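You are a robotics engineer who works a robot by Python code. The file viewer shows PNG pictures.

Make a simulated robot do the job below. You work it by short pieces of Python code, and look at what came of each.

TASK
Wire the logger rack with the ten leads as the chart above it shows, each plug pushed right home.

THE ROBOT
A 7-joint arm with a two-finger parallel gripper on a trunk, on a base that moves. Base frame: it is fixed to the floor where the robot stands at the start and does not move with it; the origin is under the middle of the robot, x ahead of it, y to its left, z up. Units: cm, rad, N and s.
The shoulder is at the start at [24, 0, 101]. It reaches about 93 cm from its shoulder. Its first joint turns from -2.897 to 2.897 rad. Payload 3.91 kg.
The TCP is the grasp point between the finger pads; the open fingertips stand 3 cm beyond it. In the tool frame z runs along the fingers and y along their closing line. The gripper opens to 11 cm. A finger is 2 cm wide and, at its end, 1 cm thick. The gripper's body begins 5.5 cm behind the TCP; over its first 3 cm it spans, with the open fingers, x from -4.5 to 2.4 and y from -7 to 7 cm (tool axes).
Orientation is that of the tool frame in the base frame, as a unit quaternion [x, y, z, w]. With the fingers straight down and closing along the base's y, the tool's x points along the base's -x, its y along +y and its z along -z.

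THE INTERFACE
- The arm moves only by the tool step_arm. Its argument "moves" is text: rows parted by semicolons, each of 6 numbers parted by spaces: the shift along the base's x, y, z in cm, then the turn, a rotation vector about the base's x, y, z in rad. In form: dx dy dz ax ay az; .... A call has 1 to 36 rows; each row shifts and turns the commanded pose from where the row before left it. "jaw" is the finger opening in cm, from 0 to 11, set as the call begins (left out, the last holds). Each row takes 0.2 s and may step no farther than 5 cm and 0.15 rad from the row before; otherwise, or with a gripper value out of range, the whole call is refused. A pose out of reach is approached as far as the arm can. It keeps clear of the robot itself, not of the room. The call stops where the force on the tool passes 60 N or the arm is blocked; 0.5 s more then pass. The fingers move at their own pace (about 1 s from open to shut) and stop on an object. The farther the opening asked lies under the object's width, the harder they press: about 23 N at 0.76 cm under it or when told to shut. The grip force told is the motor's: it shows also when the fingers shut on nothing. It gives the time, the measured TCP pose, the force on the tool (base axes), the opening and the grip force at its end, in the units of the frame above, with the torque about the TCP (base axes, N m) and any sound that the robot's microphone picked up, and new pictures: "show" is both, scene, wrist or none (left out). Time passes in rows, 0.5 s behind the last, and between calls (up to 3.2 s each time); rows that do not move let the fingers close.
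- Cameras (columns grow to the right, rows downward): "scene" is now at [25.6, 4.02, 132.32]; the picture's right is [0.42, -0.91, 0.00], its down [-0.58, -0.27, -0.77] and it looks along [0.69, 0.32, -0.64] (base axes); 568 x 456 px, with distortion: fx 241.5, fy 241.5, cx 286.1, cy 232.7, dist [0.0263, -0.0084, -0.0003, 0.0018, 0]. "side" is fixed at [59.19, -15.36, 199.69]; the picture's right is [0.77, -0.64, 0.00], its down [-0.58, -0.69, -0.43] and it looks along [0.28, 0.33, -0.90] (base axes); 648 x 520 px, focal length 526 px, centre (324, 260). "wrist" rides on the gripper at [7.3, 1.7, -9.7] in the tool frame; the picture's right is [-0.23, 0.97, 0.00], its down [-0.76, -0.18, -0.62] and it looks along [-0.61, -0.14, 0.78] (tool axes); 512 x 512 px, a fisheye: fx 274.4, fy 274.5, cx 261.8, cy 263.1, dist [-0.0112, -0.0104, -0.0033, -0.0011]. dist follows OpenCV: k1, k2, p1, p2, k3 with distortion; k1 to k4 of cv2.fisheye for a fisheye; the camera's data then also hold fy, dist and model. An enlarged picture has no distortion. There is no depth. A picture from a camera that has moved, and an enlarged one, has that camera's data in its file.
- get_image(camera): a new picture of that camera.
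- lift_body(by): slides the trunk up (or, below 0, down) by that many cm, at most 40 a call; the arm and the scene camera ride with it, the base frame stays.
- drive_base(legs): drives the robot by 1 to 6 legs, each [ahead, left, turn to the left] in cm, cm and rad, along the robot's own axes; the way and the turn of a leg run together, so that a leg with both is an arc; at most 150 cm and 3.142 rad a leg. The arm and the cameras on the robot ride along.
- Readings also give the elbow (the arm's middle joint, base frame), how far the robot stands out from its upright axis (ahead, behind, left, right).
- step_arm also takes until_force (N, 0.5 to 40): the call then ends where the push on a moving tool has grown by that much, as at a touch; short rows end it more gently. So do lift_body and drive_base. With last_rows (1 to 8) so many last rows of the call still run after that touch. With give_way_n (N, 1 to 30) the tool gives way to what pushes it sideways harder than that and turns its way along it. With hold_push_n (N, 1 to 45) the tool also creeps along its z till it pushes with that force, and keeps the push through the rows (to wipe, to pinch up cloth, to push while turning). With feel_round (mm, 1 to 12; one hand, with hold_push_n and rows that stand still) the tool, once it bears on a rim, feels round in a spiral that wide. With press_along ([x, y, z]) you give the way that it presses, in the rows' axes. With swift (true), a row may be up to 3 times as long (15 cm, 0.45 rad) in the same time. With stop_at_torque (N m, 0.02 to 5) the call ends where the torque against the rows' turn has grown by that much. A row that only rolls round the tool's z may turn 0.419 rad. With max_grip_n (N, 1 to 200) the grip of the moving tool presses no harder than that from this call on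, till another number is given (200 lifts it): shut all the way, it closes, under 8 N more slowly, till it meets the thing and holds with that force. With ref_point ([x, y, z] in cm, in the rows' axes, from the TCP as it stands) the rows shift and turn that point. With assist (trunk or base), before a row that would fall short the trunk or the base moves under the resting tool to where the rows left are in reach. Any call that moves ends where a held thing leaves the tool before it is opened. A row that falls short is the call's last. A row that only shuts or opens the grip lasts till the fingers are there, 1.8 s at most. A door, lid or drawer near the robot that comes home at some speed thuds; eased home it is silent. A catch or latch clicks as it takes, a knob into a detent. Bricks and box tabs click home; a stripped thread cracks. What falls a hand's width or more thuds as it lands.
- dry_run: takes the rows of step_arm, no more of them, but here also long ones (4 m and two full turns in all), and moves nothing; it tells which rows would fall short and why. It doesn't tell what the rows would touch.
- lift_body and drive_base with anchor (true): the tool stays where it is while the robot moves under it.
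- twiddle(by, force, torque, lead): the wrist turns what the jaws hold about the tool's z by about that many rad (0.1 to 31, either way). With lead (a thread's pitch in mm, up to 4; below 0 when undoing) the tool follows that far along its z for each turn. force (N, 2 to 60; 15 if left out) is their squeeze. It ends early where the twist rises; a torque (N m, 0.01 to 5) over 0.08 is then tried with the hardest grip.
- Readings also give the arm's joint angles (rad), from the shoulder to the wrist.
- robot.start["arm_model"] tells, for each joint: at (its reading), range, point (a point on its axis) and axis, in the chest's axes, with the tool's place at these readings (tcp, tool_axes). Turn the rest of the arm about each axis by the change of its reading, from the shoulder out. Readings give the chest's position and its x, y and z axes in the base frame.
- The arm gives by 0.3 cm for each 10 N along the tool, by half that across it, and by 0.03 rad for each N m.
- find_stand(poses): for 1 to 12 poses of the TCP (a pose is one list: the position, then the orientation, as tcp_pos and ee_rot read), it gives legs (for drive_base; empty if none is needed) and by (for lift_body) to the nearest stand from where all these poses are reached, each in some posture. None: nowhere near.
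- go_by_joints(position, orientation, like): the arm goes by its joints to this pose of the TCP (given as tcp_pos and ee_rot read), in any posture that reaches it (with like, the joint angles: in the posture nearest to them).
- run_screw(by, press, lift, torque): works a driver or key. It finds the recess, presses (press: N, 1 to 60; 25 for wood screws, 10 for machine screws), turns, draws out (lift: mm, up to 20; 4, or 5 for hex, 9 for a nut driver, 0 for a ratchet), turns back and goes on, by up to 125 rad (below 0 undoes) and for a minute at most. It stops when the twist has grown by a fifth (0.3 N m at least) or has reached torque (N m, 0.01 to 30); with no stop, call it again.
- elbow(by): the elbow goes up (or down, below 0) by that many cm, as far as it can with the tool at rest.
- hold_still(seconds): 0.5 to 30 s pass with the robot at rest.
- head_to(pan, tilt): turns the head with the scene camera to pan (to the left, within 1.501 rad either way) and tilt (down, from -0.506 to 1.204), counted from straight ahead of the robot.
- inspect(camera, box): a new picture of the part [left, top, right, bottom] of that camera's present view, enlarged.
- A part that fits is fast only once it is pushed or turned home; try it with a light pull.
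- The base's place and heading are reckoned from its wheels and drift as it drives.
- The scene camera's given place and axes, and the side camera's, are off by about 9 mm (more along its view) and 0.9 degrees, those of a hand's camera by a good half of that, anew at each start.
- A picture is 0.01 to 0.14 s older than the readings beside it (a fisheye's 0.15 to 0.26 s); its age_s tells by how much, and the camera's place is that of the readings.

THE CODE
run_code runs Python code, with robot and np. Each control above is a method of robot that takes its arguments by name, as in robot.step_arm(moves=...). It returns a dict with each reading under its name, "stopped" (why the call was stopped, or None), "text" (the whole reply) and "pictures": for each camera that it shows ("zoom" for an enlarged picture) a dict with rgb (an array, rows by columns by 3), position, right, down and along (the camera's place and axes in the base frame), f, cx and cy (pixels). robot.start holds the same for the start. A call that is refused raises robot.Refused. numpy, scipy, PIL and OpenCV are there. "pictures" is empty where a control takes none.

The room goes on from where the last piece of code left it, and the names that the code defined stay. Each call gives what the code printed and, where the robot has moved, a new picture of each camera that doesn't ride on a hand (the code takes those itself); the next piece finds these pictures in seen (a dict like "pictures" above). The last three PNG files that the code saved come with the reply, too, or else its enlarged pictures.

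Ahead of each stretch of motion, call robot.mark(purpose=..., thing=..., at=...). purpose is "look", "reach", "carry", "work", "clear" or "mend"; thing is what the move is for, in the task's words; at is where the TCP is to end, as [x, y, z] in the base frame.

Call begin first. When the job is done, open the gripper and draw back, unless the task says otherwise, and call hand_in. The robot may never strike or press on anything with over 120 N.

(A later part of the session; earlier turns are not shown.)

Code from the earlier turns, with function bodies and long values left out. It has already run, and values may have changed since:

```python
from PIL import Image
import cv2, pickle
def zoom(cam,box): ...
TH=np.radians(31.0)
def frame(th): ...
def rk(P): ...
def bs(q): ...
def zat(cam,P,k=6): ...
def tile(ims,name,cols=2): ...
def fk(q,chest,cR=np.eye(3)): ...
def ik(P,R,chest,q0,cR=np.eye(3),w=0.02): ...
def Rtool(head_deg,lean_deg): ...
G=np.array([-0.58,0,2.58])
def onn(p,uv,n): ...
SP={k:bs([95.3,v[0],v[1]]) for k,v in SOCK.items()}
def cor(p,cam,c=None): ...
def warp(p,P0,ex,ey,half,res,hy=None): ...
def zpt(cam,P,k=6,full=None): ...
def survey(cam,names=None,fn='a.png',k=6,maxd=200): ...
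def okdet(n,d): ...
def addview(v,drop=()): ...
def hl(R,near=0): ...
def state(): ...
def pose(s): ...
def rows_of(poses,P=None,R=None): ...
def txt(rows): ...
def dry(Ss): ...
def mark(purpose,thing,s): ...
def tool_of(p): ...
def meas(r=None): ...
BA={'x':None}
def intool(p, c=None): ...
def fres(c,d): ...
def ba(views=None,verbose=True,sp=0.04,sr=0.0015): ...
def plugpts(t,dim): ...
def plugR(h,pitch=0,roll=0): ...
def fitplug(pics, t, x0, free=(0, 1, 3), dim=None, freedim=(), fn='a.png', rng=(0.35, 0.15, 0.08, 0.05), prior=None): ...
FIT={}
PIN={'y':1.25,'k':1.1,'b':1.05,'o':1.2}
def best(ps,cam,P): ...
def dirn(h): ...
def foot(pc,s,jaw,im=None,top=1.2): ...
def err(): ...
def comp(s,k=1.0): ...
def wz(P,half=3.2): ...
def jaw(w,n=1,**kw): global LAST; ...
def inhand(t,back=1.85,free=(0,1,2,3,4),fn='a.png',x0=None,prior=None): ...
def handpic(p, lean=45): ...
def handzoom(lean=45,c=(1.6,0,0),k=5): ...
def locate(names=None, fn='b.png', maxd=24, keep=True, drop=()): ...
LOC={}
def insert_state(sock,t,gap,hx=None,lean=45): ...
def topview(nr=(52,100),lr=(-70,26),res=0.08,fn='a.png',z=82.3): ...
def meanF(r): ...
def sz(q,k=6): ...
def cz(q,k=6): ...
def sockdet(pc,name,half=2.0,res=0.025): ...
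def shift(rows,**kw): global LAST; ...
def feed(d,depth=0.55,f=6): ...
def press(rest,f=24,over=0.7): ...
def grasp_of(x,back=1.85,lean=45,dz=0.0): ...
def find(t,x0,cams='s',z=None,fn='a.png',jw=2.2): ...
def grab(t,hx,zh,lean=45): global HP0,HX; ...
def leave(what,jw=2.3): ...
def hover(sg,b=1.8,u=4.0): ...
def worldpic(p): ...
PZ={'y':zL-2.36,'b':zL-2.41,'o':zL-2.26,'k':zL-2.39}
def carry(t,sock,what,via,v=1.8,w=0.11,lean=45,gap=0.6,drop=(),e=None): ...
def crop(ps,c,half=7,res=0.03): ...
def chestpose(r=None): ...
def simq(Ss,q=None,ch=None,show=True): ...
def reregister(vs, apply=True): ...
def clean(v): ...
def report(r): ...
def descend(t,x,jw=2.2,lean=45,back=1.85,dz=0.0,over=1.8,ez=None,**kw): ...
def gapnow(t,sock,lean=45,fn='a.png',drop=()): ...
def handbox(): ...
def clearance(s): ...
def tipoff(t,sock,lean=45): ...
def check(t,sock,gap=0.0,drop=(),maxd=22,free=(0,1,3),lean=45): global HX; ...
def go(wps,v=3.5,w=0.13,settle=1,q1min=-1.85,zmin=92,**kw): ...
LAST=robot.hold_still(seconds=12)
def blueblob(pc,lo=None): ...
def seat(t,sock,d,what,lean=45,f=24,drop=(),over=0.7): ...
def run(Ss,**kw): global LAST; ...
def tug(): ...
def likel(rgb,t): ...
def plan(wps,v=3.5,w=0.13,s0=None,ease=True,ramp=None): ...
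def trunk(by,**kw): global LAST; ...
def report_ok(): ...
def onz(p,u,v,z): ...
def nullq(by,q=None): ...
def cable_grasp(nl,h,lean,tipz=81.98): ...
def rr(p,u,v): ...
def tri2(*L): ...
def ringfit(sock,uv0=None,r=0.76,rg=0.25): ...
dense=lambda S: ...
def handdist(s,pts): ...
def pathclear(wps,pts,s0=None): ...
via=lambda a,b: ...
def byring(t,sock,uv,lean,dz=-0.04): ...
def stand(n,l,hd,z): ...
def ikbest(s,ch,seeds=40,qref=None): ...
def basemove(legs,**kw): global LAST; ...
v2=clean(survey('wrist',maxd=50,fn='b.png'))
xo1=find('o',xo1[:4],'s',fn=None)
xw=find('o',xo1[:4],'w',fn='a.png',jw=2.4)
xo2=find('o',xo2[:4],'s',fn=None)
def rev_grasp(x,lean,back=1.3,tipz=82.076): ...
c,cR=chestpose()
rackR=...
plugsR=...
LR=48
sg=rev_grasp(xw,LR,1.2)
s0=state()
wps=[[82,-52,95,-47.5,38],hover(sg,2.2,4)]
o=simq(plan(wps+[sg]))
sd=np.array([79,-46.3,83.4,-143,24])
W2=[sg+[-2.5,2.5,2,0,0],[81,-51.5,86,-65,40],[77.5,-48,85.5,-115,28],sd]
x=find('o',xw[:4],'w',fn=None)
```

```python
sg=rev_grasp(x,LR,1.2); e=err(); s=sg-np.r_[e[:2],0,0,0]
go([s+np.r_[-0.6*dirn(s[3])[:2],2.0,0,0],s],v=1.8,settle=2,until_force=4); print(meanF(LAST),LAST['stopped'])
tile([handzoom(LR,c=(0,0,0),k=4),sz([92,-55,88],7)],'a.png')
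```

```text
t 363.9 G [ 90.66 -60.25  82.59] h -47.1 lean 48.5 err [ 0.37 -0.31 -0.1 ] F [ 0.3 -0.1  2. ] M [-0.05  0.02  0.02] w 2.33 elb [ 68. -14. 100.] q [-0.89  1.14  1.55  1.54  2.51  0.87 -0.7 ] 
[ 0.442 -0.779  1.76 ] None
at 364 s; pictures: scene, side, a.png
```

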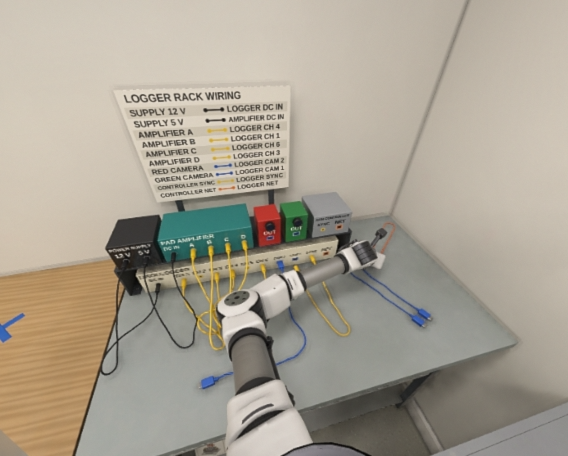

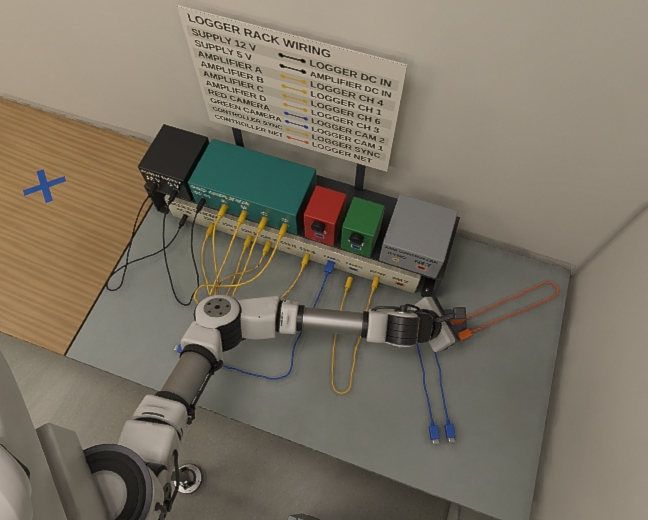

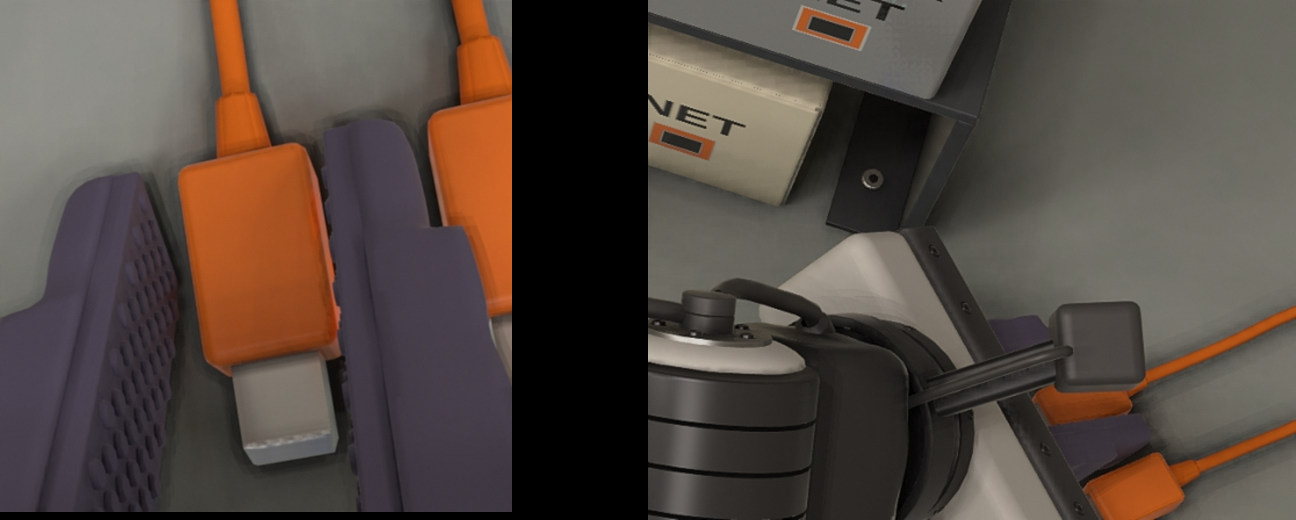

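```python
jaw(0); s0=state()
sd=np.array([79,-46.3,83.35,-145,25]); mark('carry','first orange plug, turned toward the rack',sd)
W2=[s0+[-2.5,2.5,2,0,0],[81,-51.5,85.8,-65,40],[77,-48.3,85.2,-118,28],sd]
go(W2,v=2.4,w=0.13,settle=2); print(meanF(LAST))
tile([sz([82,-52,83],5),cz([82,-52,83],5)],'a.png')
Image.fromarray(robot.get_image(camera='wrist')['pictures']['wrist']['rgb'].astype(np.uint8)).save('b.png')
```

```text
t 364.8 G [ 90.58 -60.08  82.62] h -47.2 lean 48.6 err [ 0.28 -0.14 -0.07] F [-2.  -1.2  2.8] M [-0.01  0.03  0.  ] w 1.69 elb [ 68. -14. 100.] q [-0.9   1.14  1.55  1.54  2.51  0.87 -0.7 ] 
t 369.0 G [ 79.2  -46.45  83.33] h -144.8 lean 25.5 err [ 0.21 -0.13 -0.02] F [-0.4 -1.   1.4] M [-0.03  0.1   0.02] w 1.69 elb [ 70.  -9. 108.] q [-1.    1.38  1.62  1.46  1.32  1.41  1.41] 
[-0.294 -0.78   1.39 ]
at 369 s; pictures: scene, side, a.png, b.png
```

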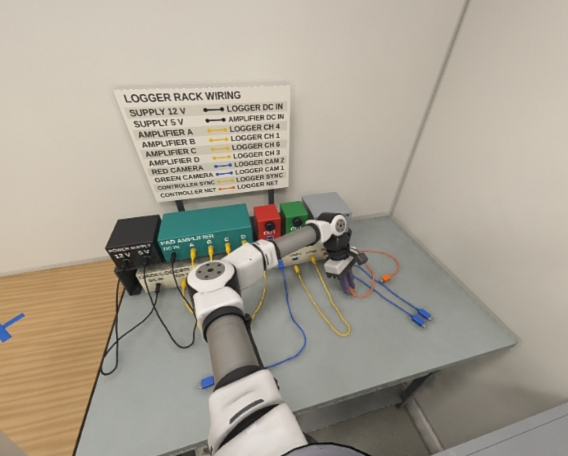

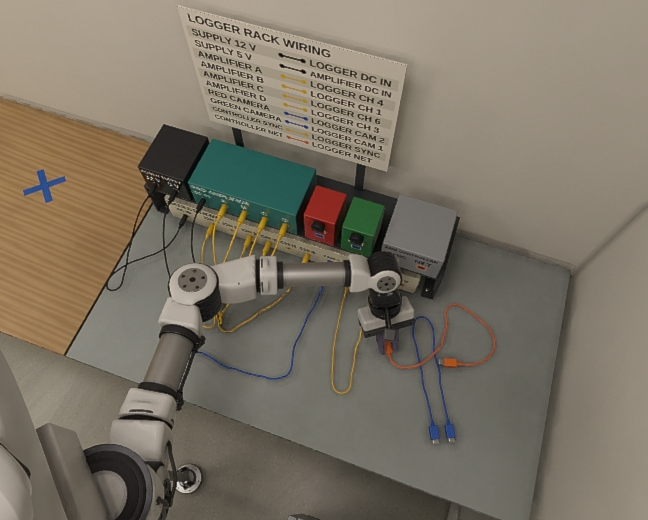

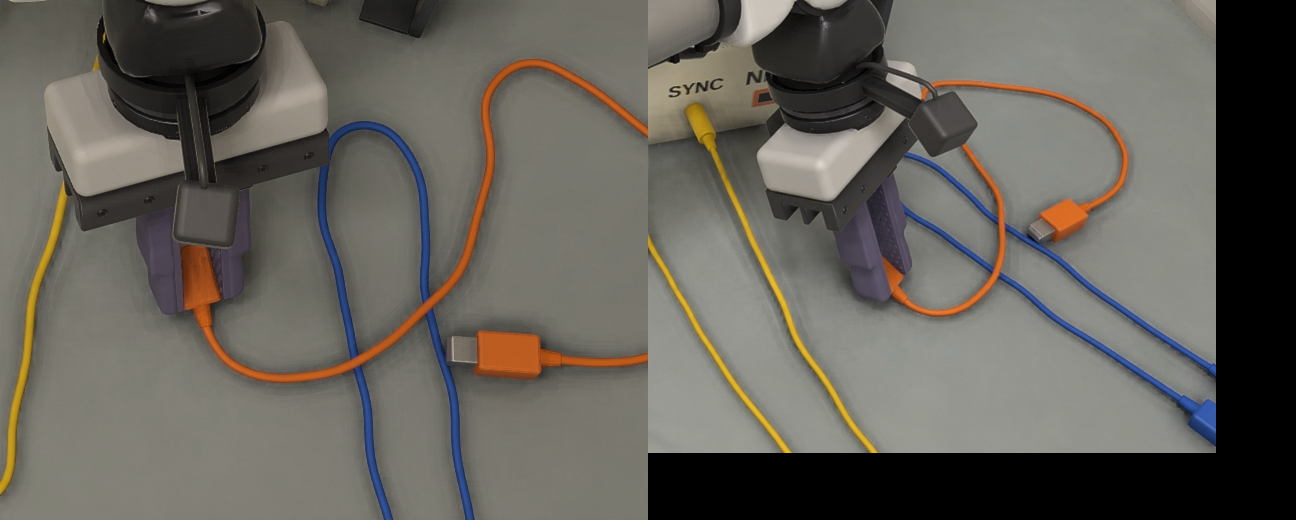

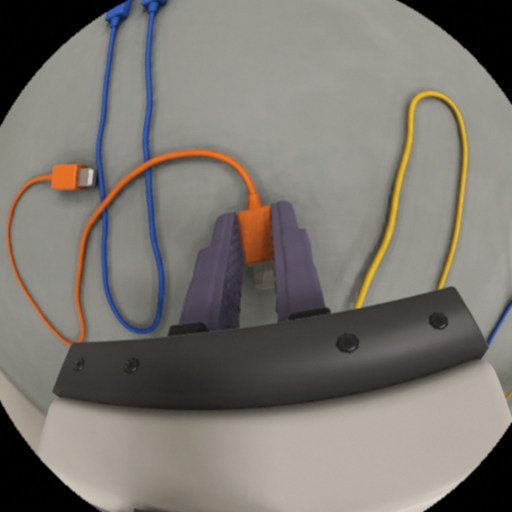

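```python
mark('clear','first orange plug',state()+[0,0,4,0,0]); jaw(2.7,2)
x=find('o',[79.9,-45.8,PZ['o'],35],'w',fn='a.png',jw=2.5)
```

```text
t 374.4 G [ 79.12 -46.44  83.28] h -145.1 lean 25.6 err [ 0.13 -0.12 -0.08] F [-0.3 -0.7 -0.7] M [0.   0.02 0.03] w 2.71 elb [ 70.  -9. 108.] q [-1.    1.38  1.62  1.46  1.32  1.41  1.42] 
plug [ 79.62 -45.47  82.63] h 62.1 pitch 0.0 roll 0.0 dim [1.76 2.4  1.52] n [67] med 0.011
at 374 s; pictures: scene, side, a.png
```

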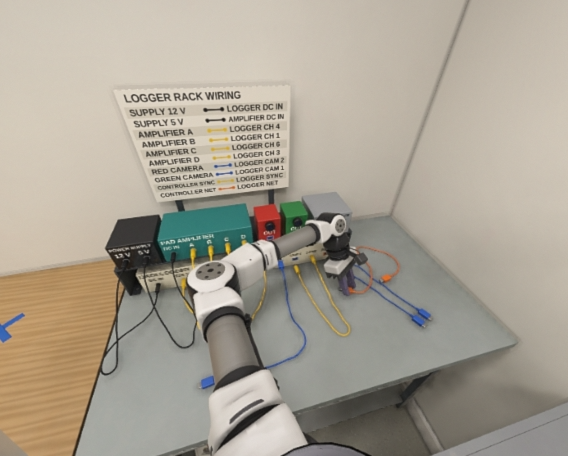

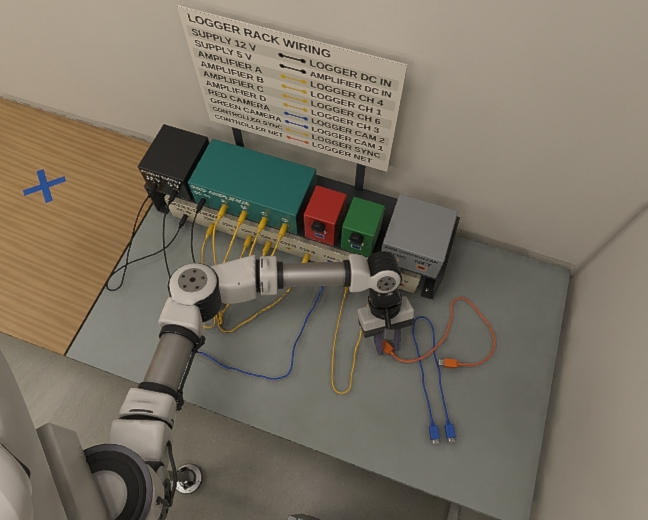

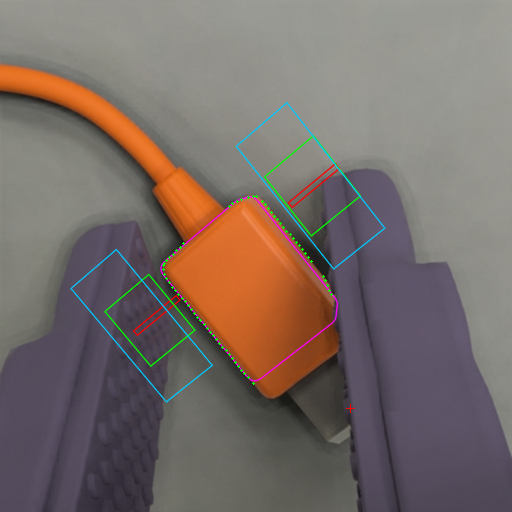

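```python
s0=state(); go([s0+[0,0,0.2,0,0],s0+[0,0,3.6,0,-6]],v=1.0,jaw=4.2,settle=2)
x=find('o',[79.7,-45.0,PZ['o'],68],'w',fn='a.png',jw=2.5)
```

```text
t 376.1 G [ 79.17 -46.45  86.92] h -145.1 lean 19.2 err [ 0.18 -0.14 -0.03] F [ 0.   0.6 -0.4] M [-0.01 -0.    0.01] w 4.22 elb [ 70. -10. 111.] q [-0.99  1.47  1.61  1.54  1.35  1.43  1.32] 
plug [ 80.36 -46.25  82.63] h 33.2 pitch 0.0 roll 0.0 dim [1.76 2.4  1.52] n [45] med 0.002
at 376 s; pictures: scene, side, a.png
```

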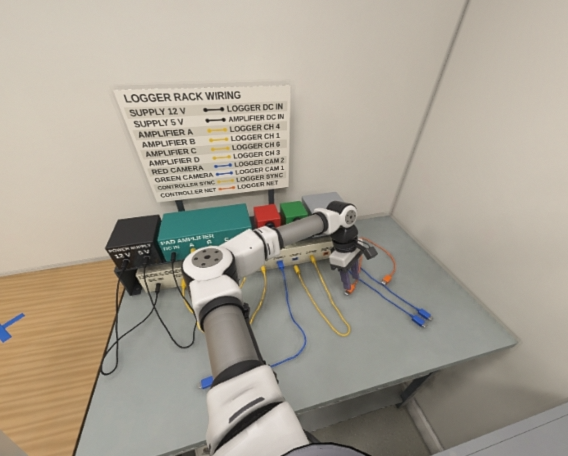

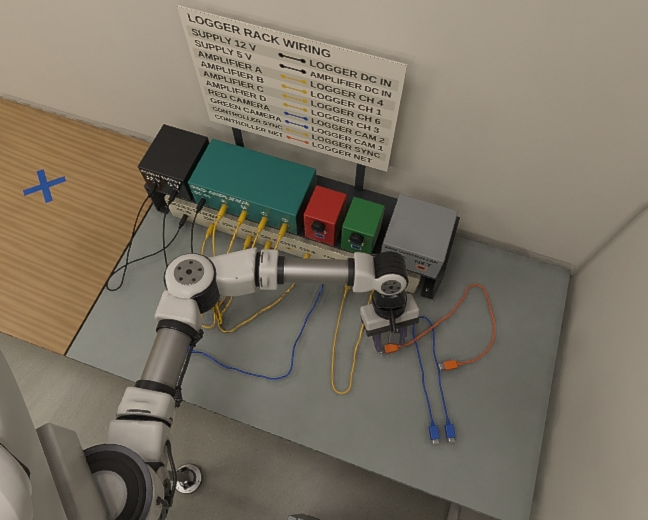

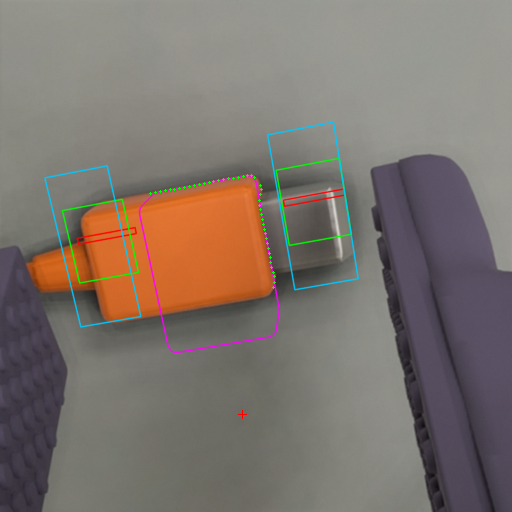

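```python
x=find('o',[78.3,-45.6,PZ['o'],123],'w',fn='a.png',jw=2.5); locate(fn=None)
def rev2(x,lean,front=None,tipz=82.076):
    # hand heading opposite to the plug's; lean<=0 tips the hand back over the cable
    h=x[3]-180; R=Rtool(0,lean); cs=[rk(R@(np.array([a,0,3])-G)) for a in(1,-1)]; low=min(c[2] for c in cs)
    f=cs[1][0]-(0.45 if front is None else front)
    return np.r_[(x[:3]-f*dirn(h))[:2],tipz-low,h,lean],f
s0=state()
for ln in (-25,-30,-35):
    sg,f=rev2(x,ln); print(ln,sg.round(2),round(f,2),handdist(sg,rackR).round(1))
    o=simq(plan([[79,-47,88,-100,0],sg+[0,0,4,0,0],sg]))
    hx=[f,0,PZ['o']-sg[2],180,0,0]; si=insert_state('NETL','o',0.6,hx=hx,lean=ln); print('  ',si.round(2),handdist(insert_state('NETL','o',-1.4,hx=hx,lean=ln),rackR).round(1))
    W=[sg+[0,0,2.5,-5,0],[82,-46,85.5,-140,ln],si]; simq(plan(W,s0=sg),q=o[-1,:7]); pathclear(W,rackR,s0=sg)
```

```text
plug [ 78.36 -45.97  82.63] h 123.1 pitch 0.0 roll 0.0 dim [1.76 2.4  1.52] n [46] med 0.003
located [  79.17  -46.45   86.92 -145.07   19.23] shift [ 0. -0. -0.] {}
-25 [ 78.91 -46.81  83.12 -56.88 -25.  ] -1.01 [ 4.8  5.2 10.8  8.6  9.9]
sim end q [-0.59  1.57  1.88  1.17  1.34  1.71 -0.25] elbow [ 70. -24. 113.] | min q1 -1.01 max q4 1.68 min elbow z 111 max|q5| 1.51 max|q6| 1.75 max|q7| 1.24 max err 0.01
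   [  91.33  -45.07   85.35 -180.09  -25.  ] [2.7 2.1 0.6 9.8 0.5]
sim end q [-0.88  1.75  1.97  1.61  1.87  1.12  1.59] elbow [ 70. -13. 120.] | min q1 -0.88 max q4 1.69 min elbow z 114 max|q5| 1.88 max|q6| 1.74 max|q7| 1.59 max err 0.00
least room body, wrist, box, camera, fingers: [4.7 4.1 2.6 9.  2.4] [28 28 28  0 28] 29
-30 [ 78.92 -46.83  83.23 -56.88 -30.  ] -1.02 [ 4.2  4.5 10.2  8.6  9.6]
sim end q [-0.53  1.55  1.9   1.06  1.32  1.79 -0.21] elbow [ 70. -26. 113.] | min q1 -1.01 max q4 1.68 min elbow z 111 max|q5| 1.51 max|q6| 1.83 max|q7| 1.23 max err 0.01
   [  91.32  -45.07   85.46 -180.09  -30.  ] [ 3.4  3.2  1.5 10.5  0.4]
sim end q [-0.86  1.79  2.03  1.67  1.97  1.08  1.46] elbow [ 70. -14. 121.] | min q1 -0.86 max q4 1.72 min elbow z 114 max|q5| 1.97 max|q6| 1.82 max|q7| 1.46 max err 0.00
least room body, wrist, box, camera, fingers: [4.3 4.9 3.5 9.  2.4] [ 0  0 28  0 28] 29
-35 [ 78.92 -46.84  83.33 -56.88 -35.  ] -1.03 [3.8 4.1 9.5 8.6 9.3]
sim end q [-0.46  1.53  1.92  0.93  1.3   1.87 -0.15] elbow [ 69. -28. 112.] | min q1 -1.01 max q4 1.68 min elbow z 111 max|q5| 1.51 max|q6| 1.91 max|q7| 1.23 max err 0.01
   [  91.3   -45.07   85.55 -180.09  -35.  ] [ 4.1  4.3  2.5 11.1  0.4]
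sim end q [-0.84  1.83  2.1   1.72  2.07  1.06  1.33] elbow [ 70. -15. 122.] | min q1 -0.84 max q4 1.75 min elbow z 113 max|q5| 2.07 max|q6| 1.89 max|q7| 1.33 max err 0.00
least room body, wrist, box, camera, fingers: [3.9 4.6 4.5 9.  2.4] [ 0  0 28  0 28] 29
at 376 s; pictures: a.png
```

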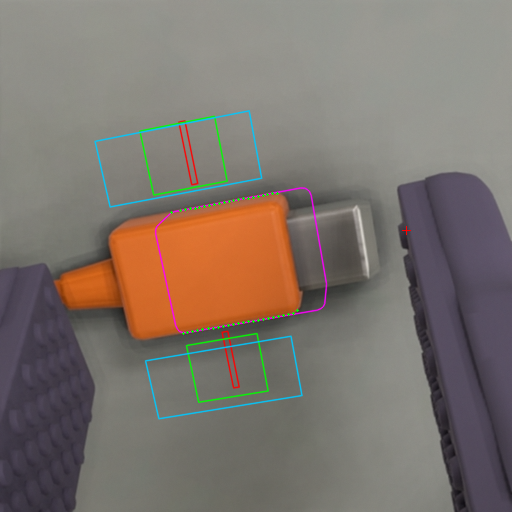

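```python
x=find('o',[78.63,-46.39,PZ['o'],123],'w',fn=None)
LN=-30; sg,f=rev2(x,LN); mark('reach','first plug of the orange lead',sg)
go([sg+[0,0,3.2,0,0]],settle=2,jaw=2.6)
x=find('o',x[:4],'w',fn='a.png',jw=2.6); locate(fn=None)
```

```text
plug [ 78.61 -46.34  82.63] h 123.2 pitch 0.0 roll 0.0 dim [1.76 2.4  1.52] n [82] med 0.002
t 379.8 G [ 79.41 -47.46  86.47] h -57.0 lean -29.6 err [ 0.22 -0.26  0.05] F [ 0.3 -0.2  0.3] M [0.02 0.02 0.  ] w 2.61 elb [ 70. -26. 114.] q [-0.52  1.59  1.86  1.05  1.31  1.84 -0.2 ] 
plug [ 78.7  -46.44  82.63] h 124.0 pitch 0.0 roll 0.0 dim [1.76 2.4  1.52] n [86] med 0.010
located [ 79.52 -47.52  86.33 -57.07 -29.59] shift [ 0.1  -0.06 -0.14] {'SYNCU': 0.002, 'NETL': 0.002}
at 380 s; pictures: scene, side, a.png
```

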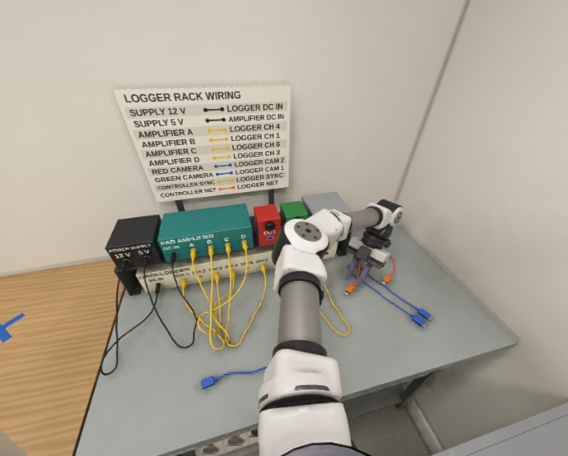

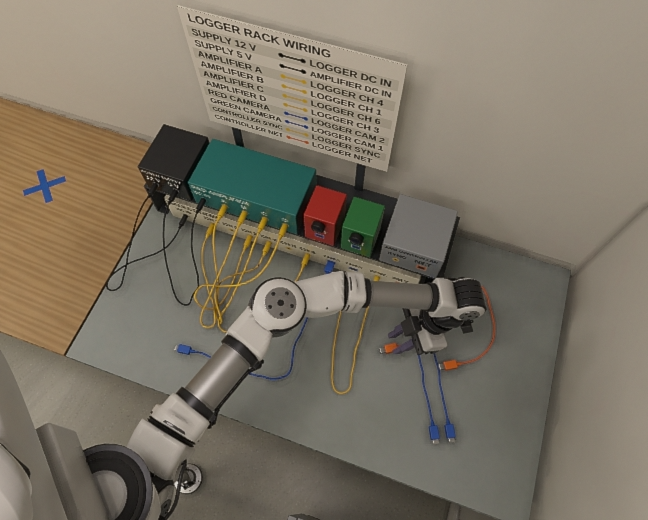

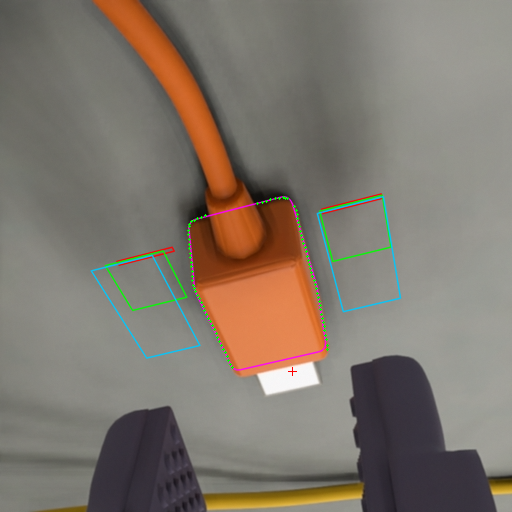

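```python
x[3]=123.5; x[:2]=[78.65,-46.39]
sg,f=rev2(x,LN); e=err(); s=sg-np.r_[e[:2],0.0,0,0]
go([s],v=1.5,settle=2,until_force=4); print(meanF(LAST),LAST['stopped'])
locate(keep=False,fn=None)
hp=handzoom(LN,c=(0,0,-0.5),k=4); zh=PZ['o']-LOC['s'][2]
hx=fitplug([hp],'o',[f,0,zh,180,0,0],free=(0,1,3),fn='a.png',rng=(0.45,0.25,0.12,0.06)); print(f,zh)
```

```text
t 381.7 G [ 79.3  -47.1   83.24] h -56.6 lean -29.6 err [ 0.3  -0.11  0.02] F [0.4 0.  0.6] M [ 0.01  0.03 -0.03] w 2.61 elb [ 70. -26. 112.] q [-0.52  1.54  1.89  1.03  1.33  1.8  -0.2 ] 
[-0.029 -0.146  0.14 ] None
located [ 79.3  -47.1   83.24 -56.63 -29.6 ] shift [-0.  0.  0.] {}
plug [-1.02 -0.17 -0.61] h 181.4 pitch 0.0 roll 0.0 dim [1.76 2.4  1.52] n [90] med 0.010
-1.0237306695894643 -0.614554844587218
at 382 s; pictures: scene, side, a.png
```

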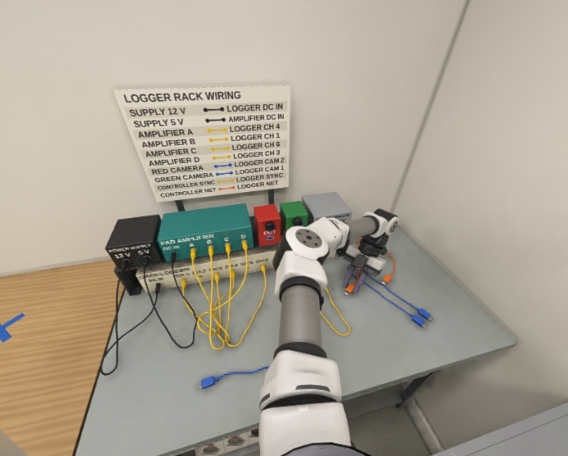

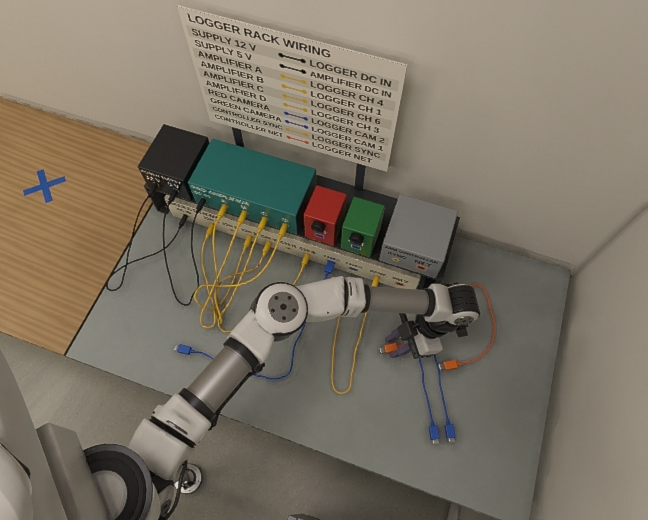

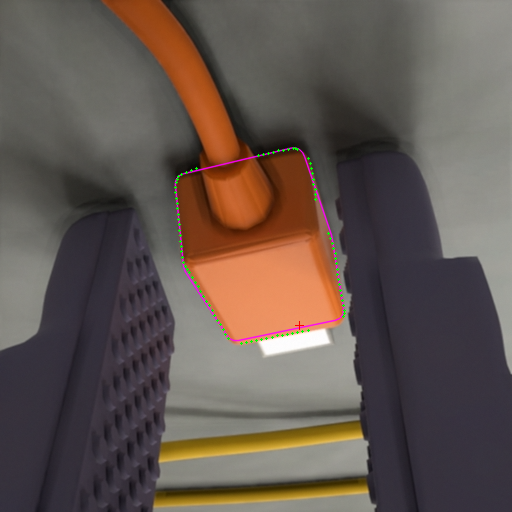

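```python
jaw(0); HP0=handzoom(LN,c=(0,0,-0.5),k=4)
HX=fitplug([HP0],'o',[-1.02,0,zh,180,0,0],free=(0,1,3),fn=None); im0=FIT['ims'][0]
xs=find('o',x[:4],'s',fn=None); im1=FIT['ims'][0]; P,R=meas(); print('side: in hand',rk(Rtool(0,LN)@R.T@(bs(xs[:3])-P-R@G)).round(2))
si=insert_state('NETL','o',0.8,lean=LN)-[0.2,-0.1,0.0,0,0]; s0=state(); mark('carry','orange plug to LOGGER NET',si)
go([s0+[0,0,2.5,-5,0],[82,-45.6,85.7,-140,LN],si+[-2.5,0,0,3,0],si],v=2.4,w=0.13,settle=2)
hp=handzoom(LN,c=(-0.5,0,-0.5),k=4); HX2=fitplug([hp],'o',HX[:6],free=(0,1,3),fn=None)
tile([im0,FIT['ims'][0],im1],'a.png',3); locate(maxd=26); d=tipoff('o','NETL',LN)
```

```text
t 382.5 G [ 79.3  -47.1   83.24] h -56.6 lean -29.6 err [ 0.31 -0.11  0.02] F [-1.   0.  -0.1] M [ 0.02 -0.01 -0.03] w 1.68 elb [ 70. -26. 112.] q [-0.52  1.54  1.89  1.03  1.33  1.8  -0.2 ] 
plug [-0.97 -0.02 -0.61] h 182.6 pitch 0.0 roll 0.0 dim [1.76 2.4  1.52] n [52] med 0.007
plug [ 78.91 -46.45  82.63] h 124.0 pitch 0.0 roll 0.0 dim [1.76 2.4  1.52] n [27] med 0.002
side: in hand [-0.76  0.03 -0.61]
t 387.0 G [ 91.18 -45.2   85.37] h -182.6 lean -29.4 err [ 0.23 -0.25 -0.08] F [-0.3  0.9 -0.5] M [-0.01 -0.01  0.04] w 1.71 elb [ 70. -13. 121.] q [-0.87  1.78  2.03  1.67  1.97  1.06  1.51] 
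plug [-0.97 -0.04 -0.61] h 183.1 pitch 0.0 roll 0.0 dim [1.76 2.4  1.52] n [49] med 0.010
located [  91.18  -45.28   85.24 -182.67  -29.38] shift [-0.01 -0.08 -0.12] {'CAM2': 0.003}
tip to go [0.8  0.24 0.25] axis yaw 0.0 pitch -0.6
at 387 s; pictures: scene, side, a.png, b.png
```

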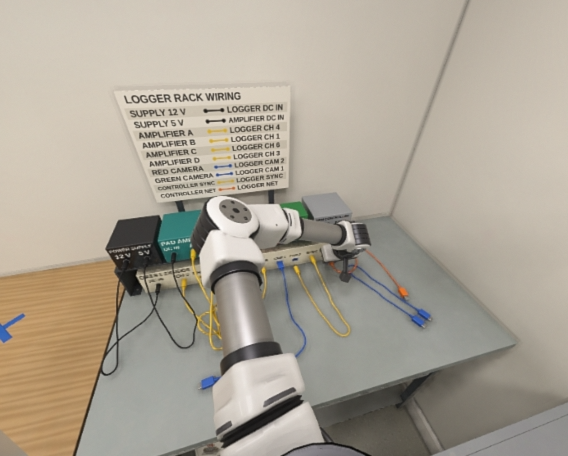

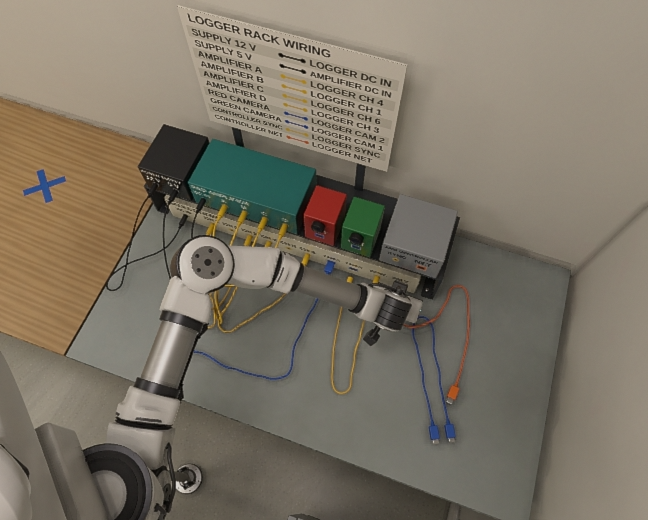

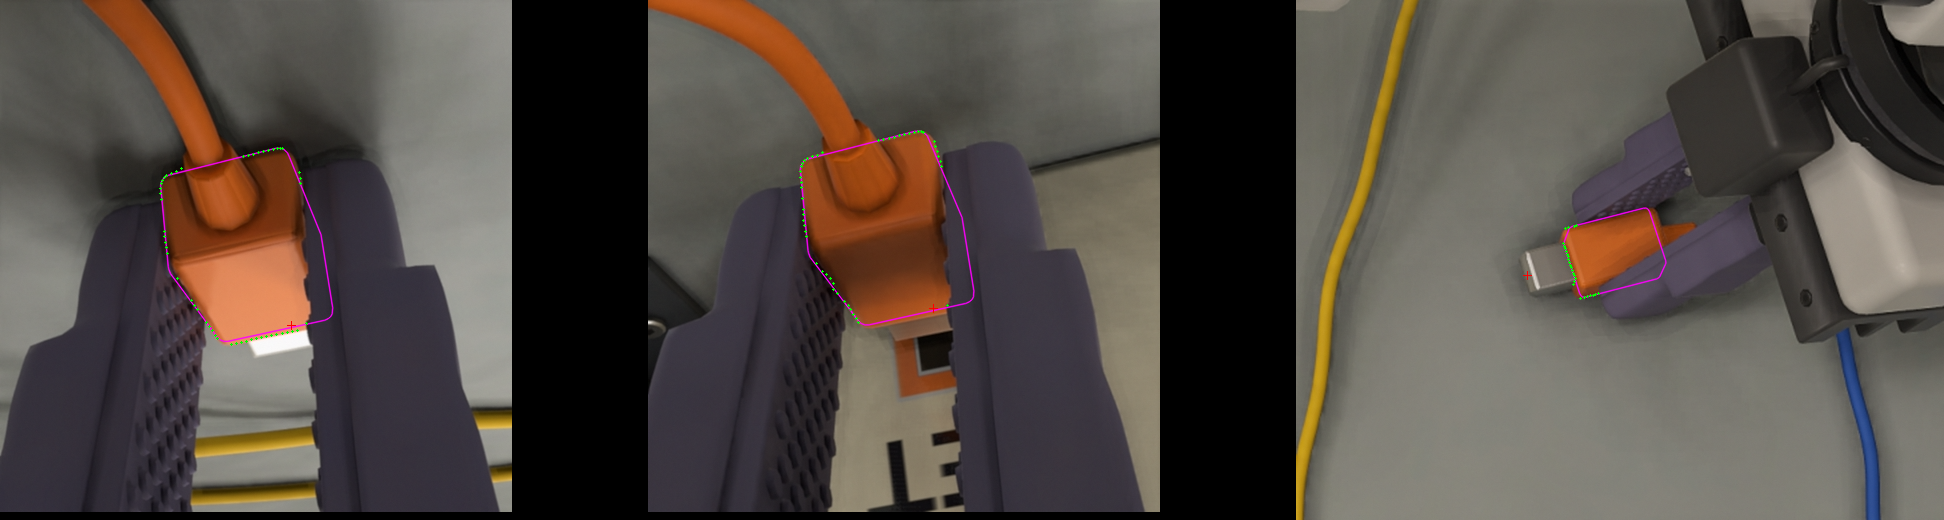

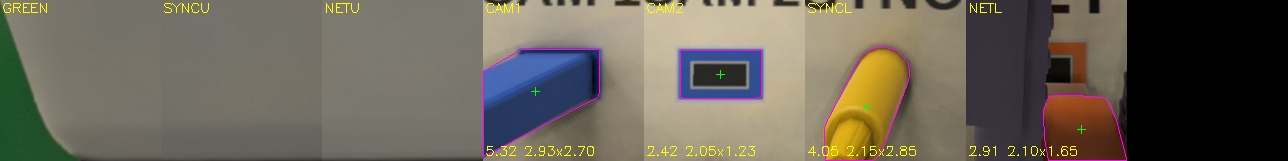

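```python
hp=handzoom(LN,c=(-2.2,0,-0.3),k=6)
p2=sz([70.5,-63.5,82.6],12)
big=cv2.resize(hp['rgb'].astype(np.uint8),None,fx=2,fy=2,interpolation=cv2.INTER_CUBIC); Image.fromarray(big).save('a.png'); tile([p2],'b.png',1)
```

```text
at 387 s; pictures: a.png, b.png
```

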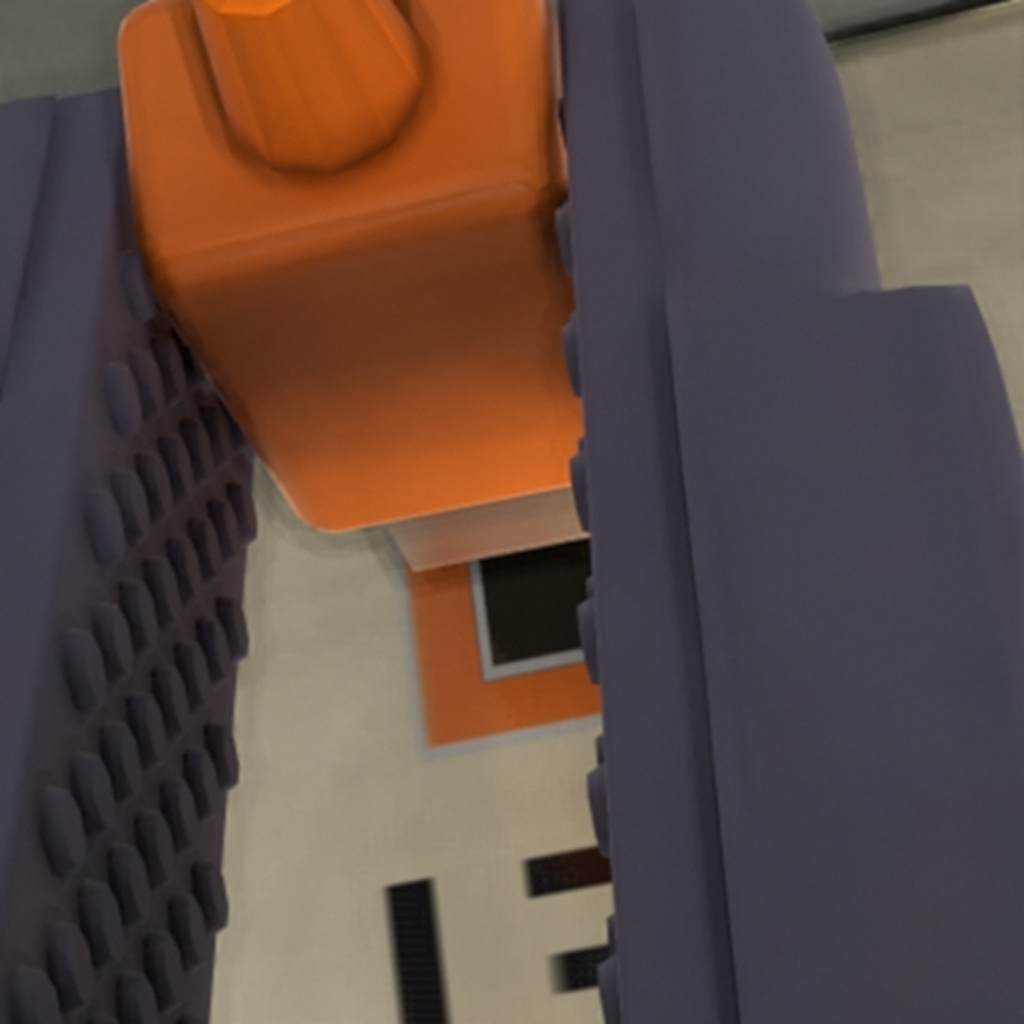

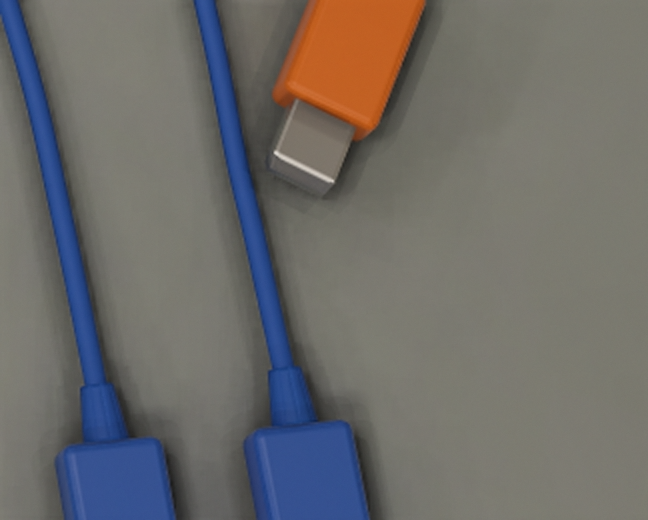

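```python
zt=PZ['o']+0.38
A=onz(p2,273,152,zt); B=onz(p2,334,180,zt); C=onz(p2,297,100,zt); D=onz(p2,356,126,zt); print('pin w',np.linalg.norm(A-B).round(2),'len',np.linalg.norm(A-C).round(2),np.linalg.norm(B-D).round(2),PIN)
P,R=meas(); Rh=R@Rtool(0,LN).T; g=P+R@G
def wray(u,v):
    o,rv=rr(hp,u,v); return rk(g+Rh@o),rk(Rh@rv)
S_=rk(SP['NETL'])
for nm,uv in (('frame',(428/2,746/2)),('hole',(492/2,665/2))):
    o,rv=wray(*uv); print(nm,(o+rv*(S_[0]-o[0])/rv[0]-S_).round(2))
o,rv=wray(413/2,571/2); print('cam',o.round(2),rv.round(3))
for gap in (0.7,0.9,1.1,1.3): print(gap,'pin corner',(o+rv*(S_[0]-gap-o[0])/rv[0]-S_).round(2))
for z0 in (-0.61,-0.5,-0.4): fitplug([handzoom(LN,c=(-0.5,0,-0.5),k=4)],'o',[-0.97+(z0+0.61)*2,0,z0,180,0,0],free=(0,1),fn='a%d.png'%int(-z0*10))
```

```text
pin w 1.16 len 1.06 1.08 {'y': 1.4, 'k': 0.95, 'b': 1.0, 'o': 1.4}
frame [ 0.   -1.01  0.94]
hole [ 0.   -0.6   0.56]
cam [ 78.82 -42.77  92.05] [ 0.889 -0.187 -0.417]
0.7 pin corner [-0.7  -0.82  0.25]
0.9 pin corner [-0.9  -0.78  0.34]
1.1 pin corner [-1.1  -0.74  0.43]
1.3 pin corner [-1.3  -0.7   0.53]
plug [-0.95  0.04 -0.61] h 180.0 pitch 0.0 roll 0.0 dim [1.76 2.4  1.52] n [49] med 0.019
plug [-0.8   0.03 -0.5 ] h 180.0 pitch 0.0 roll 0.0 dim [1.76 2.4  1.52] n [46] med 0.016
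plug [-0.68  0.   -0.4 ] h 180.0 pitch 0.0 roll 0.0 dim [1.76 2.4  1.52] n [47] med 0.013
at 387 s; pictures: a6.png, a5.png, a4.png
```

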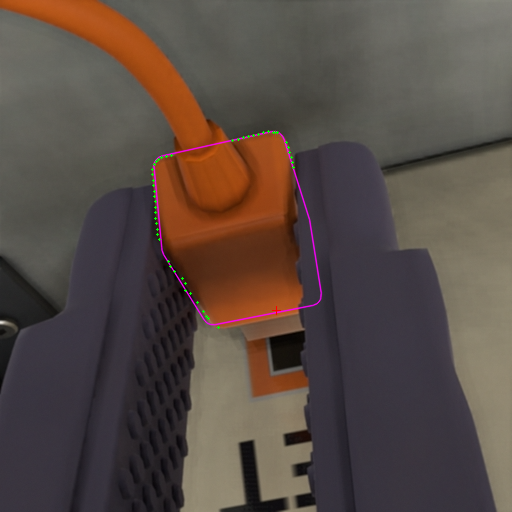

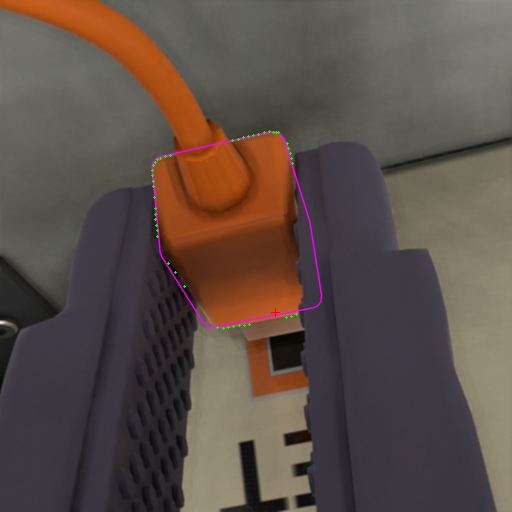

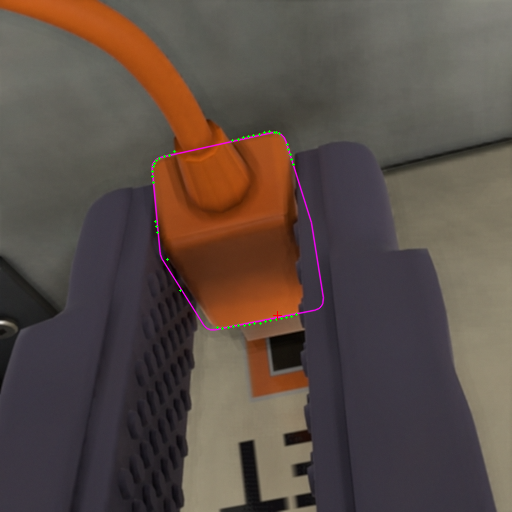

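```python
PIN['o']=1.15; s0=state(); s=s0+[0.7,0.07,0.05,2.3,0]; mark('work','orange plug into LOGGER NET',s+[1.6,0,0,0,0])
go([s],v=0.5,settle=2,until_force=4); print(LAST['stopped'],meanF(LAST))
hp=handzoom(LN,c=(-2.2,0,-0.3),k=6); Image.fromarray(cv2.resize(hp['rgb'].astype(np.uint8),None,fx=2,fy=2,interpolation=cv2.INTER_CUBIC)).save('a.png')
```

```text
t 388.2 G [ 91.87 -45.1   85.41] h -180.7 lean -29.5 err [ 0.21 -0.22 -0.09] F [-0.1 -0.1 -0.4] M [ 0.03  0.01 -0.04] w 1.71 elb [ 70. -14. 121.] q [-0.87  1.78  2.03  1.65  1.96  1.07  1.5 ] 
None [0.04  0.221 0.47 ]
at 388 s; pictures: scene, side, a.png
```

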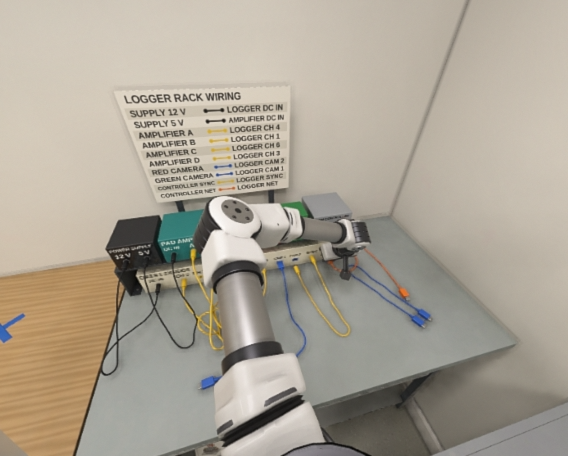

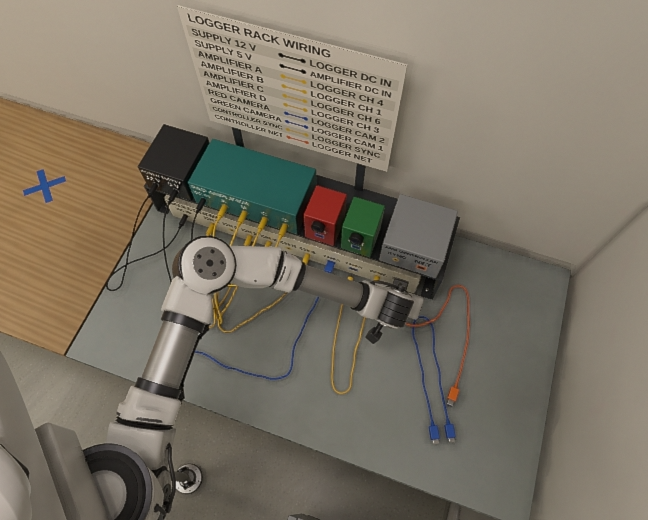

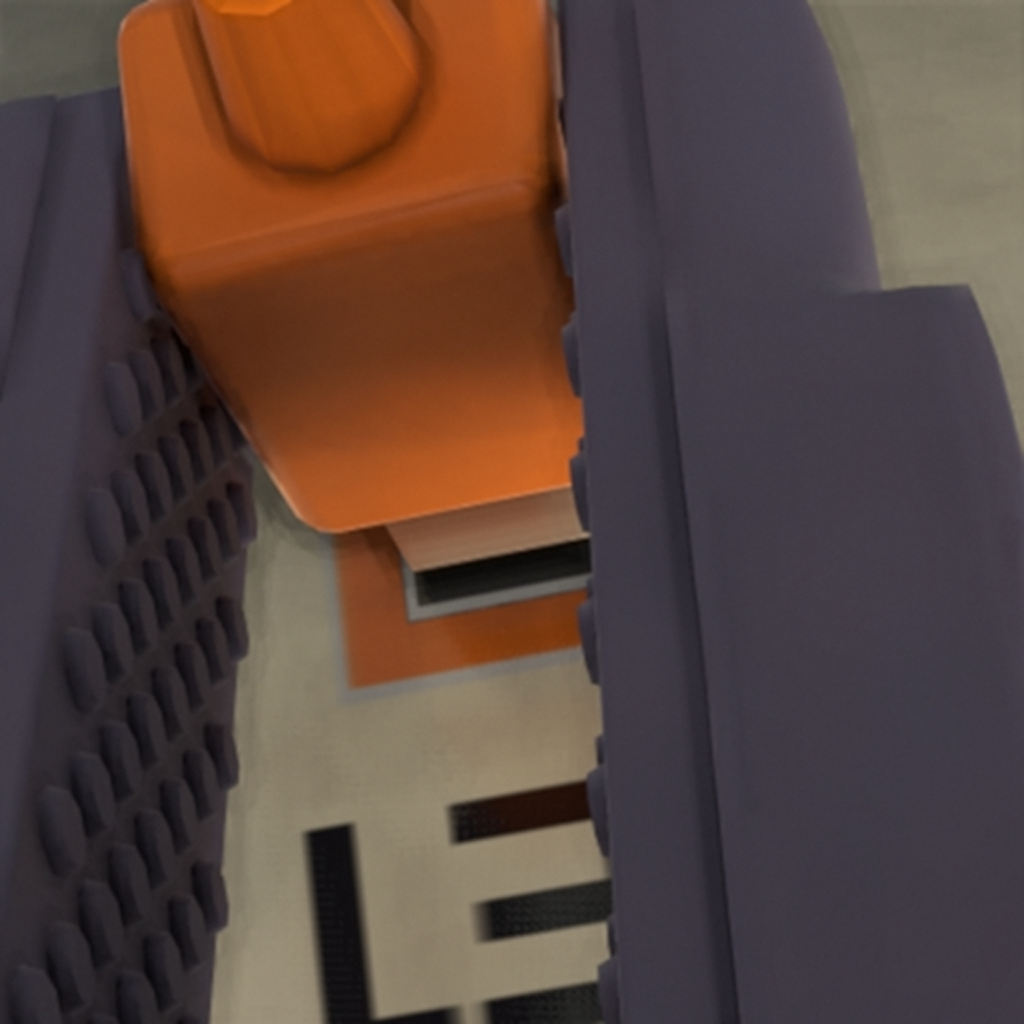

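```python
def seat2(t,d,f=24,over=0.7):
    dep=max(0.4,PIN[t]-0.85); r=feed(d,dep)
    if r['stopped']: print('EARLY TOUCH'); return False
    r=press(PIN[t]-dep,f,over)
    if 'heard' not in r['text']: print('NO SNAP'); return False
    tug(); return True
ok=seat2('o',np.array([0.5,-0.04,0.0])); print(ok)
hp=handzoom(LN,c=(-1.2,0,-0.3),k=6); Image.fromarray(cv2.resize(hp['rgb'].astype(np.uint8),None,fx=2,fy=2,interpolation=cv2.INTER_CUBIC)).save('a.png')
```

```text
t 389.3 G [ 92.08 -45.05  85.47] h -180.8 lean -29.4 err [-0.   -0.13 -0.03] F [0.3 1.  0.7] M [ 0.03 -0.03  0.04] w 1.71 elb [ 70. -14. 121.] q [-0.86  1.78  2.03  1.64  1.96  1.07  1.5 ] STOP stopped in row 3: the force on the tool changed by as much as was asked; the commanded pose now lies on the row's line, as far along as the tool got
EARLY TOUCH
False
at 389 s; pictures: scene, side, a.png
```

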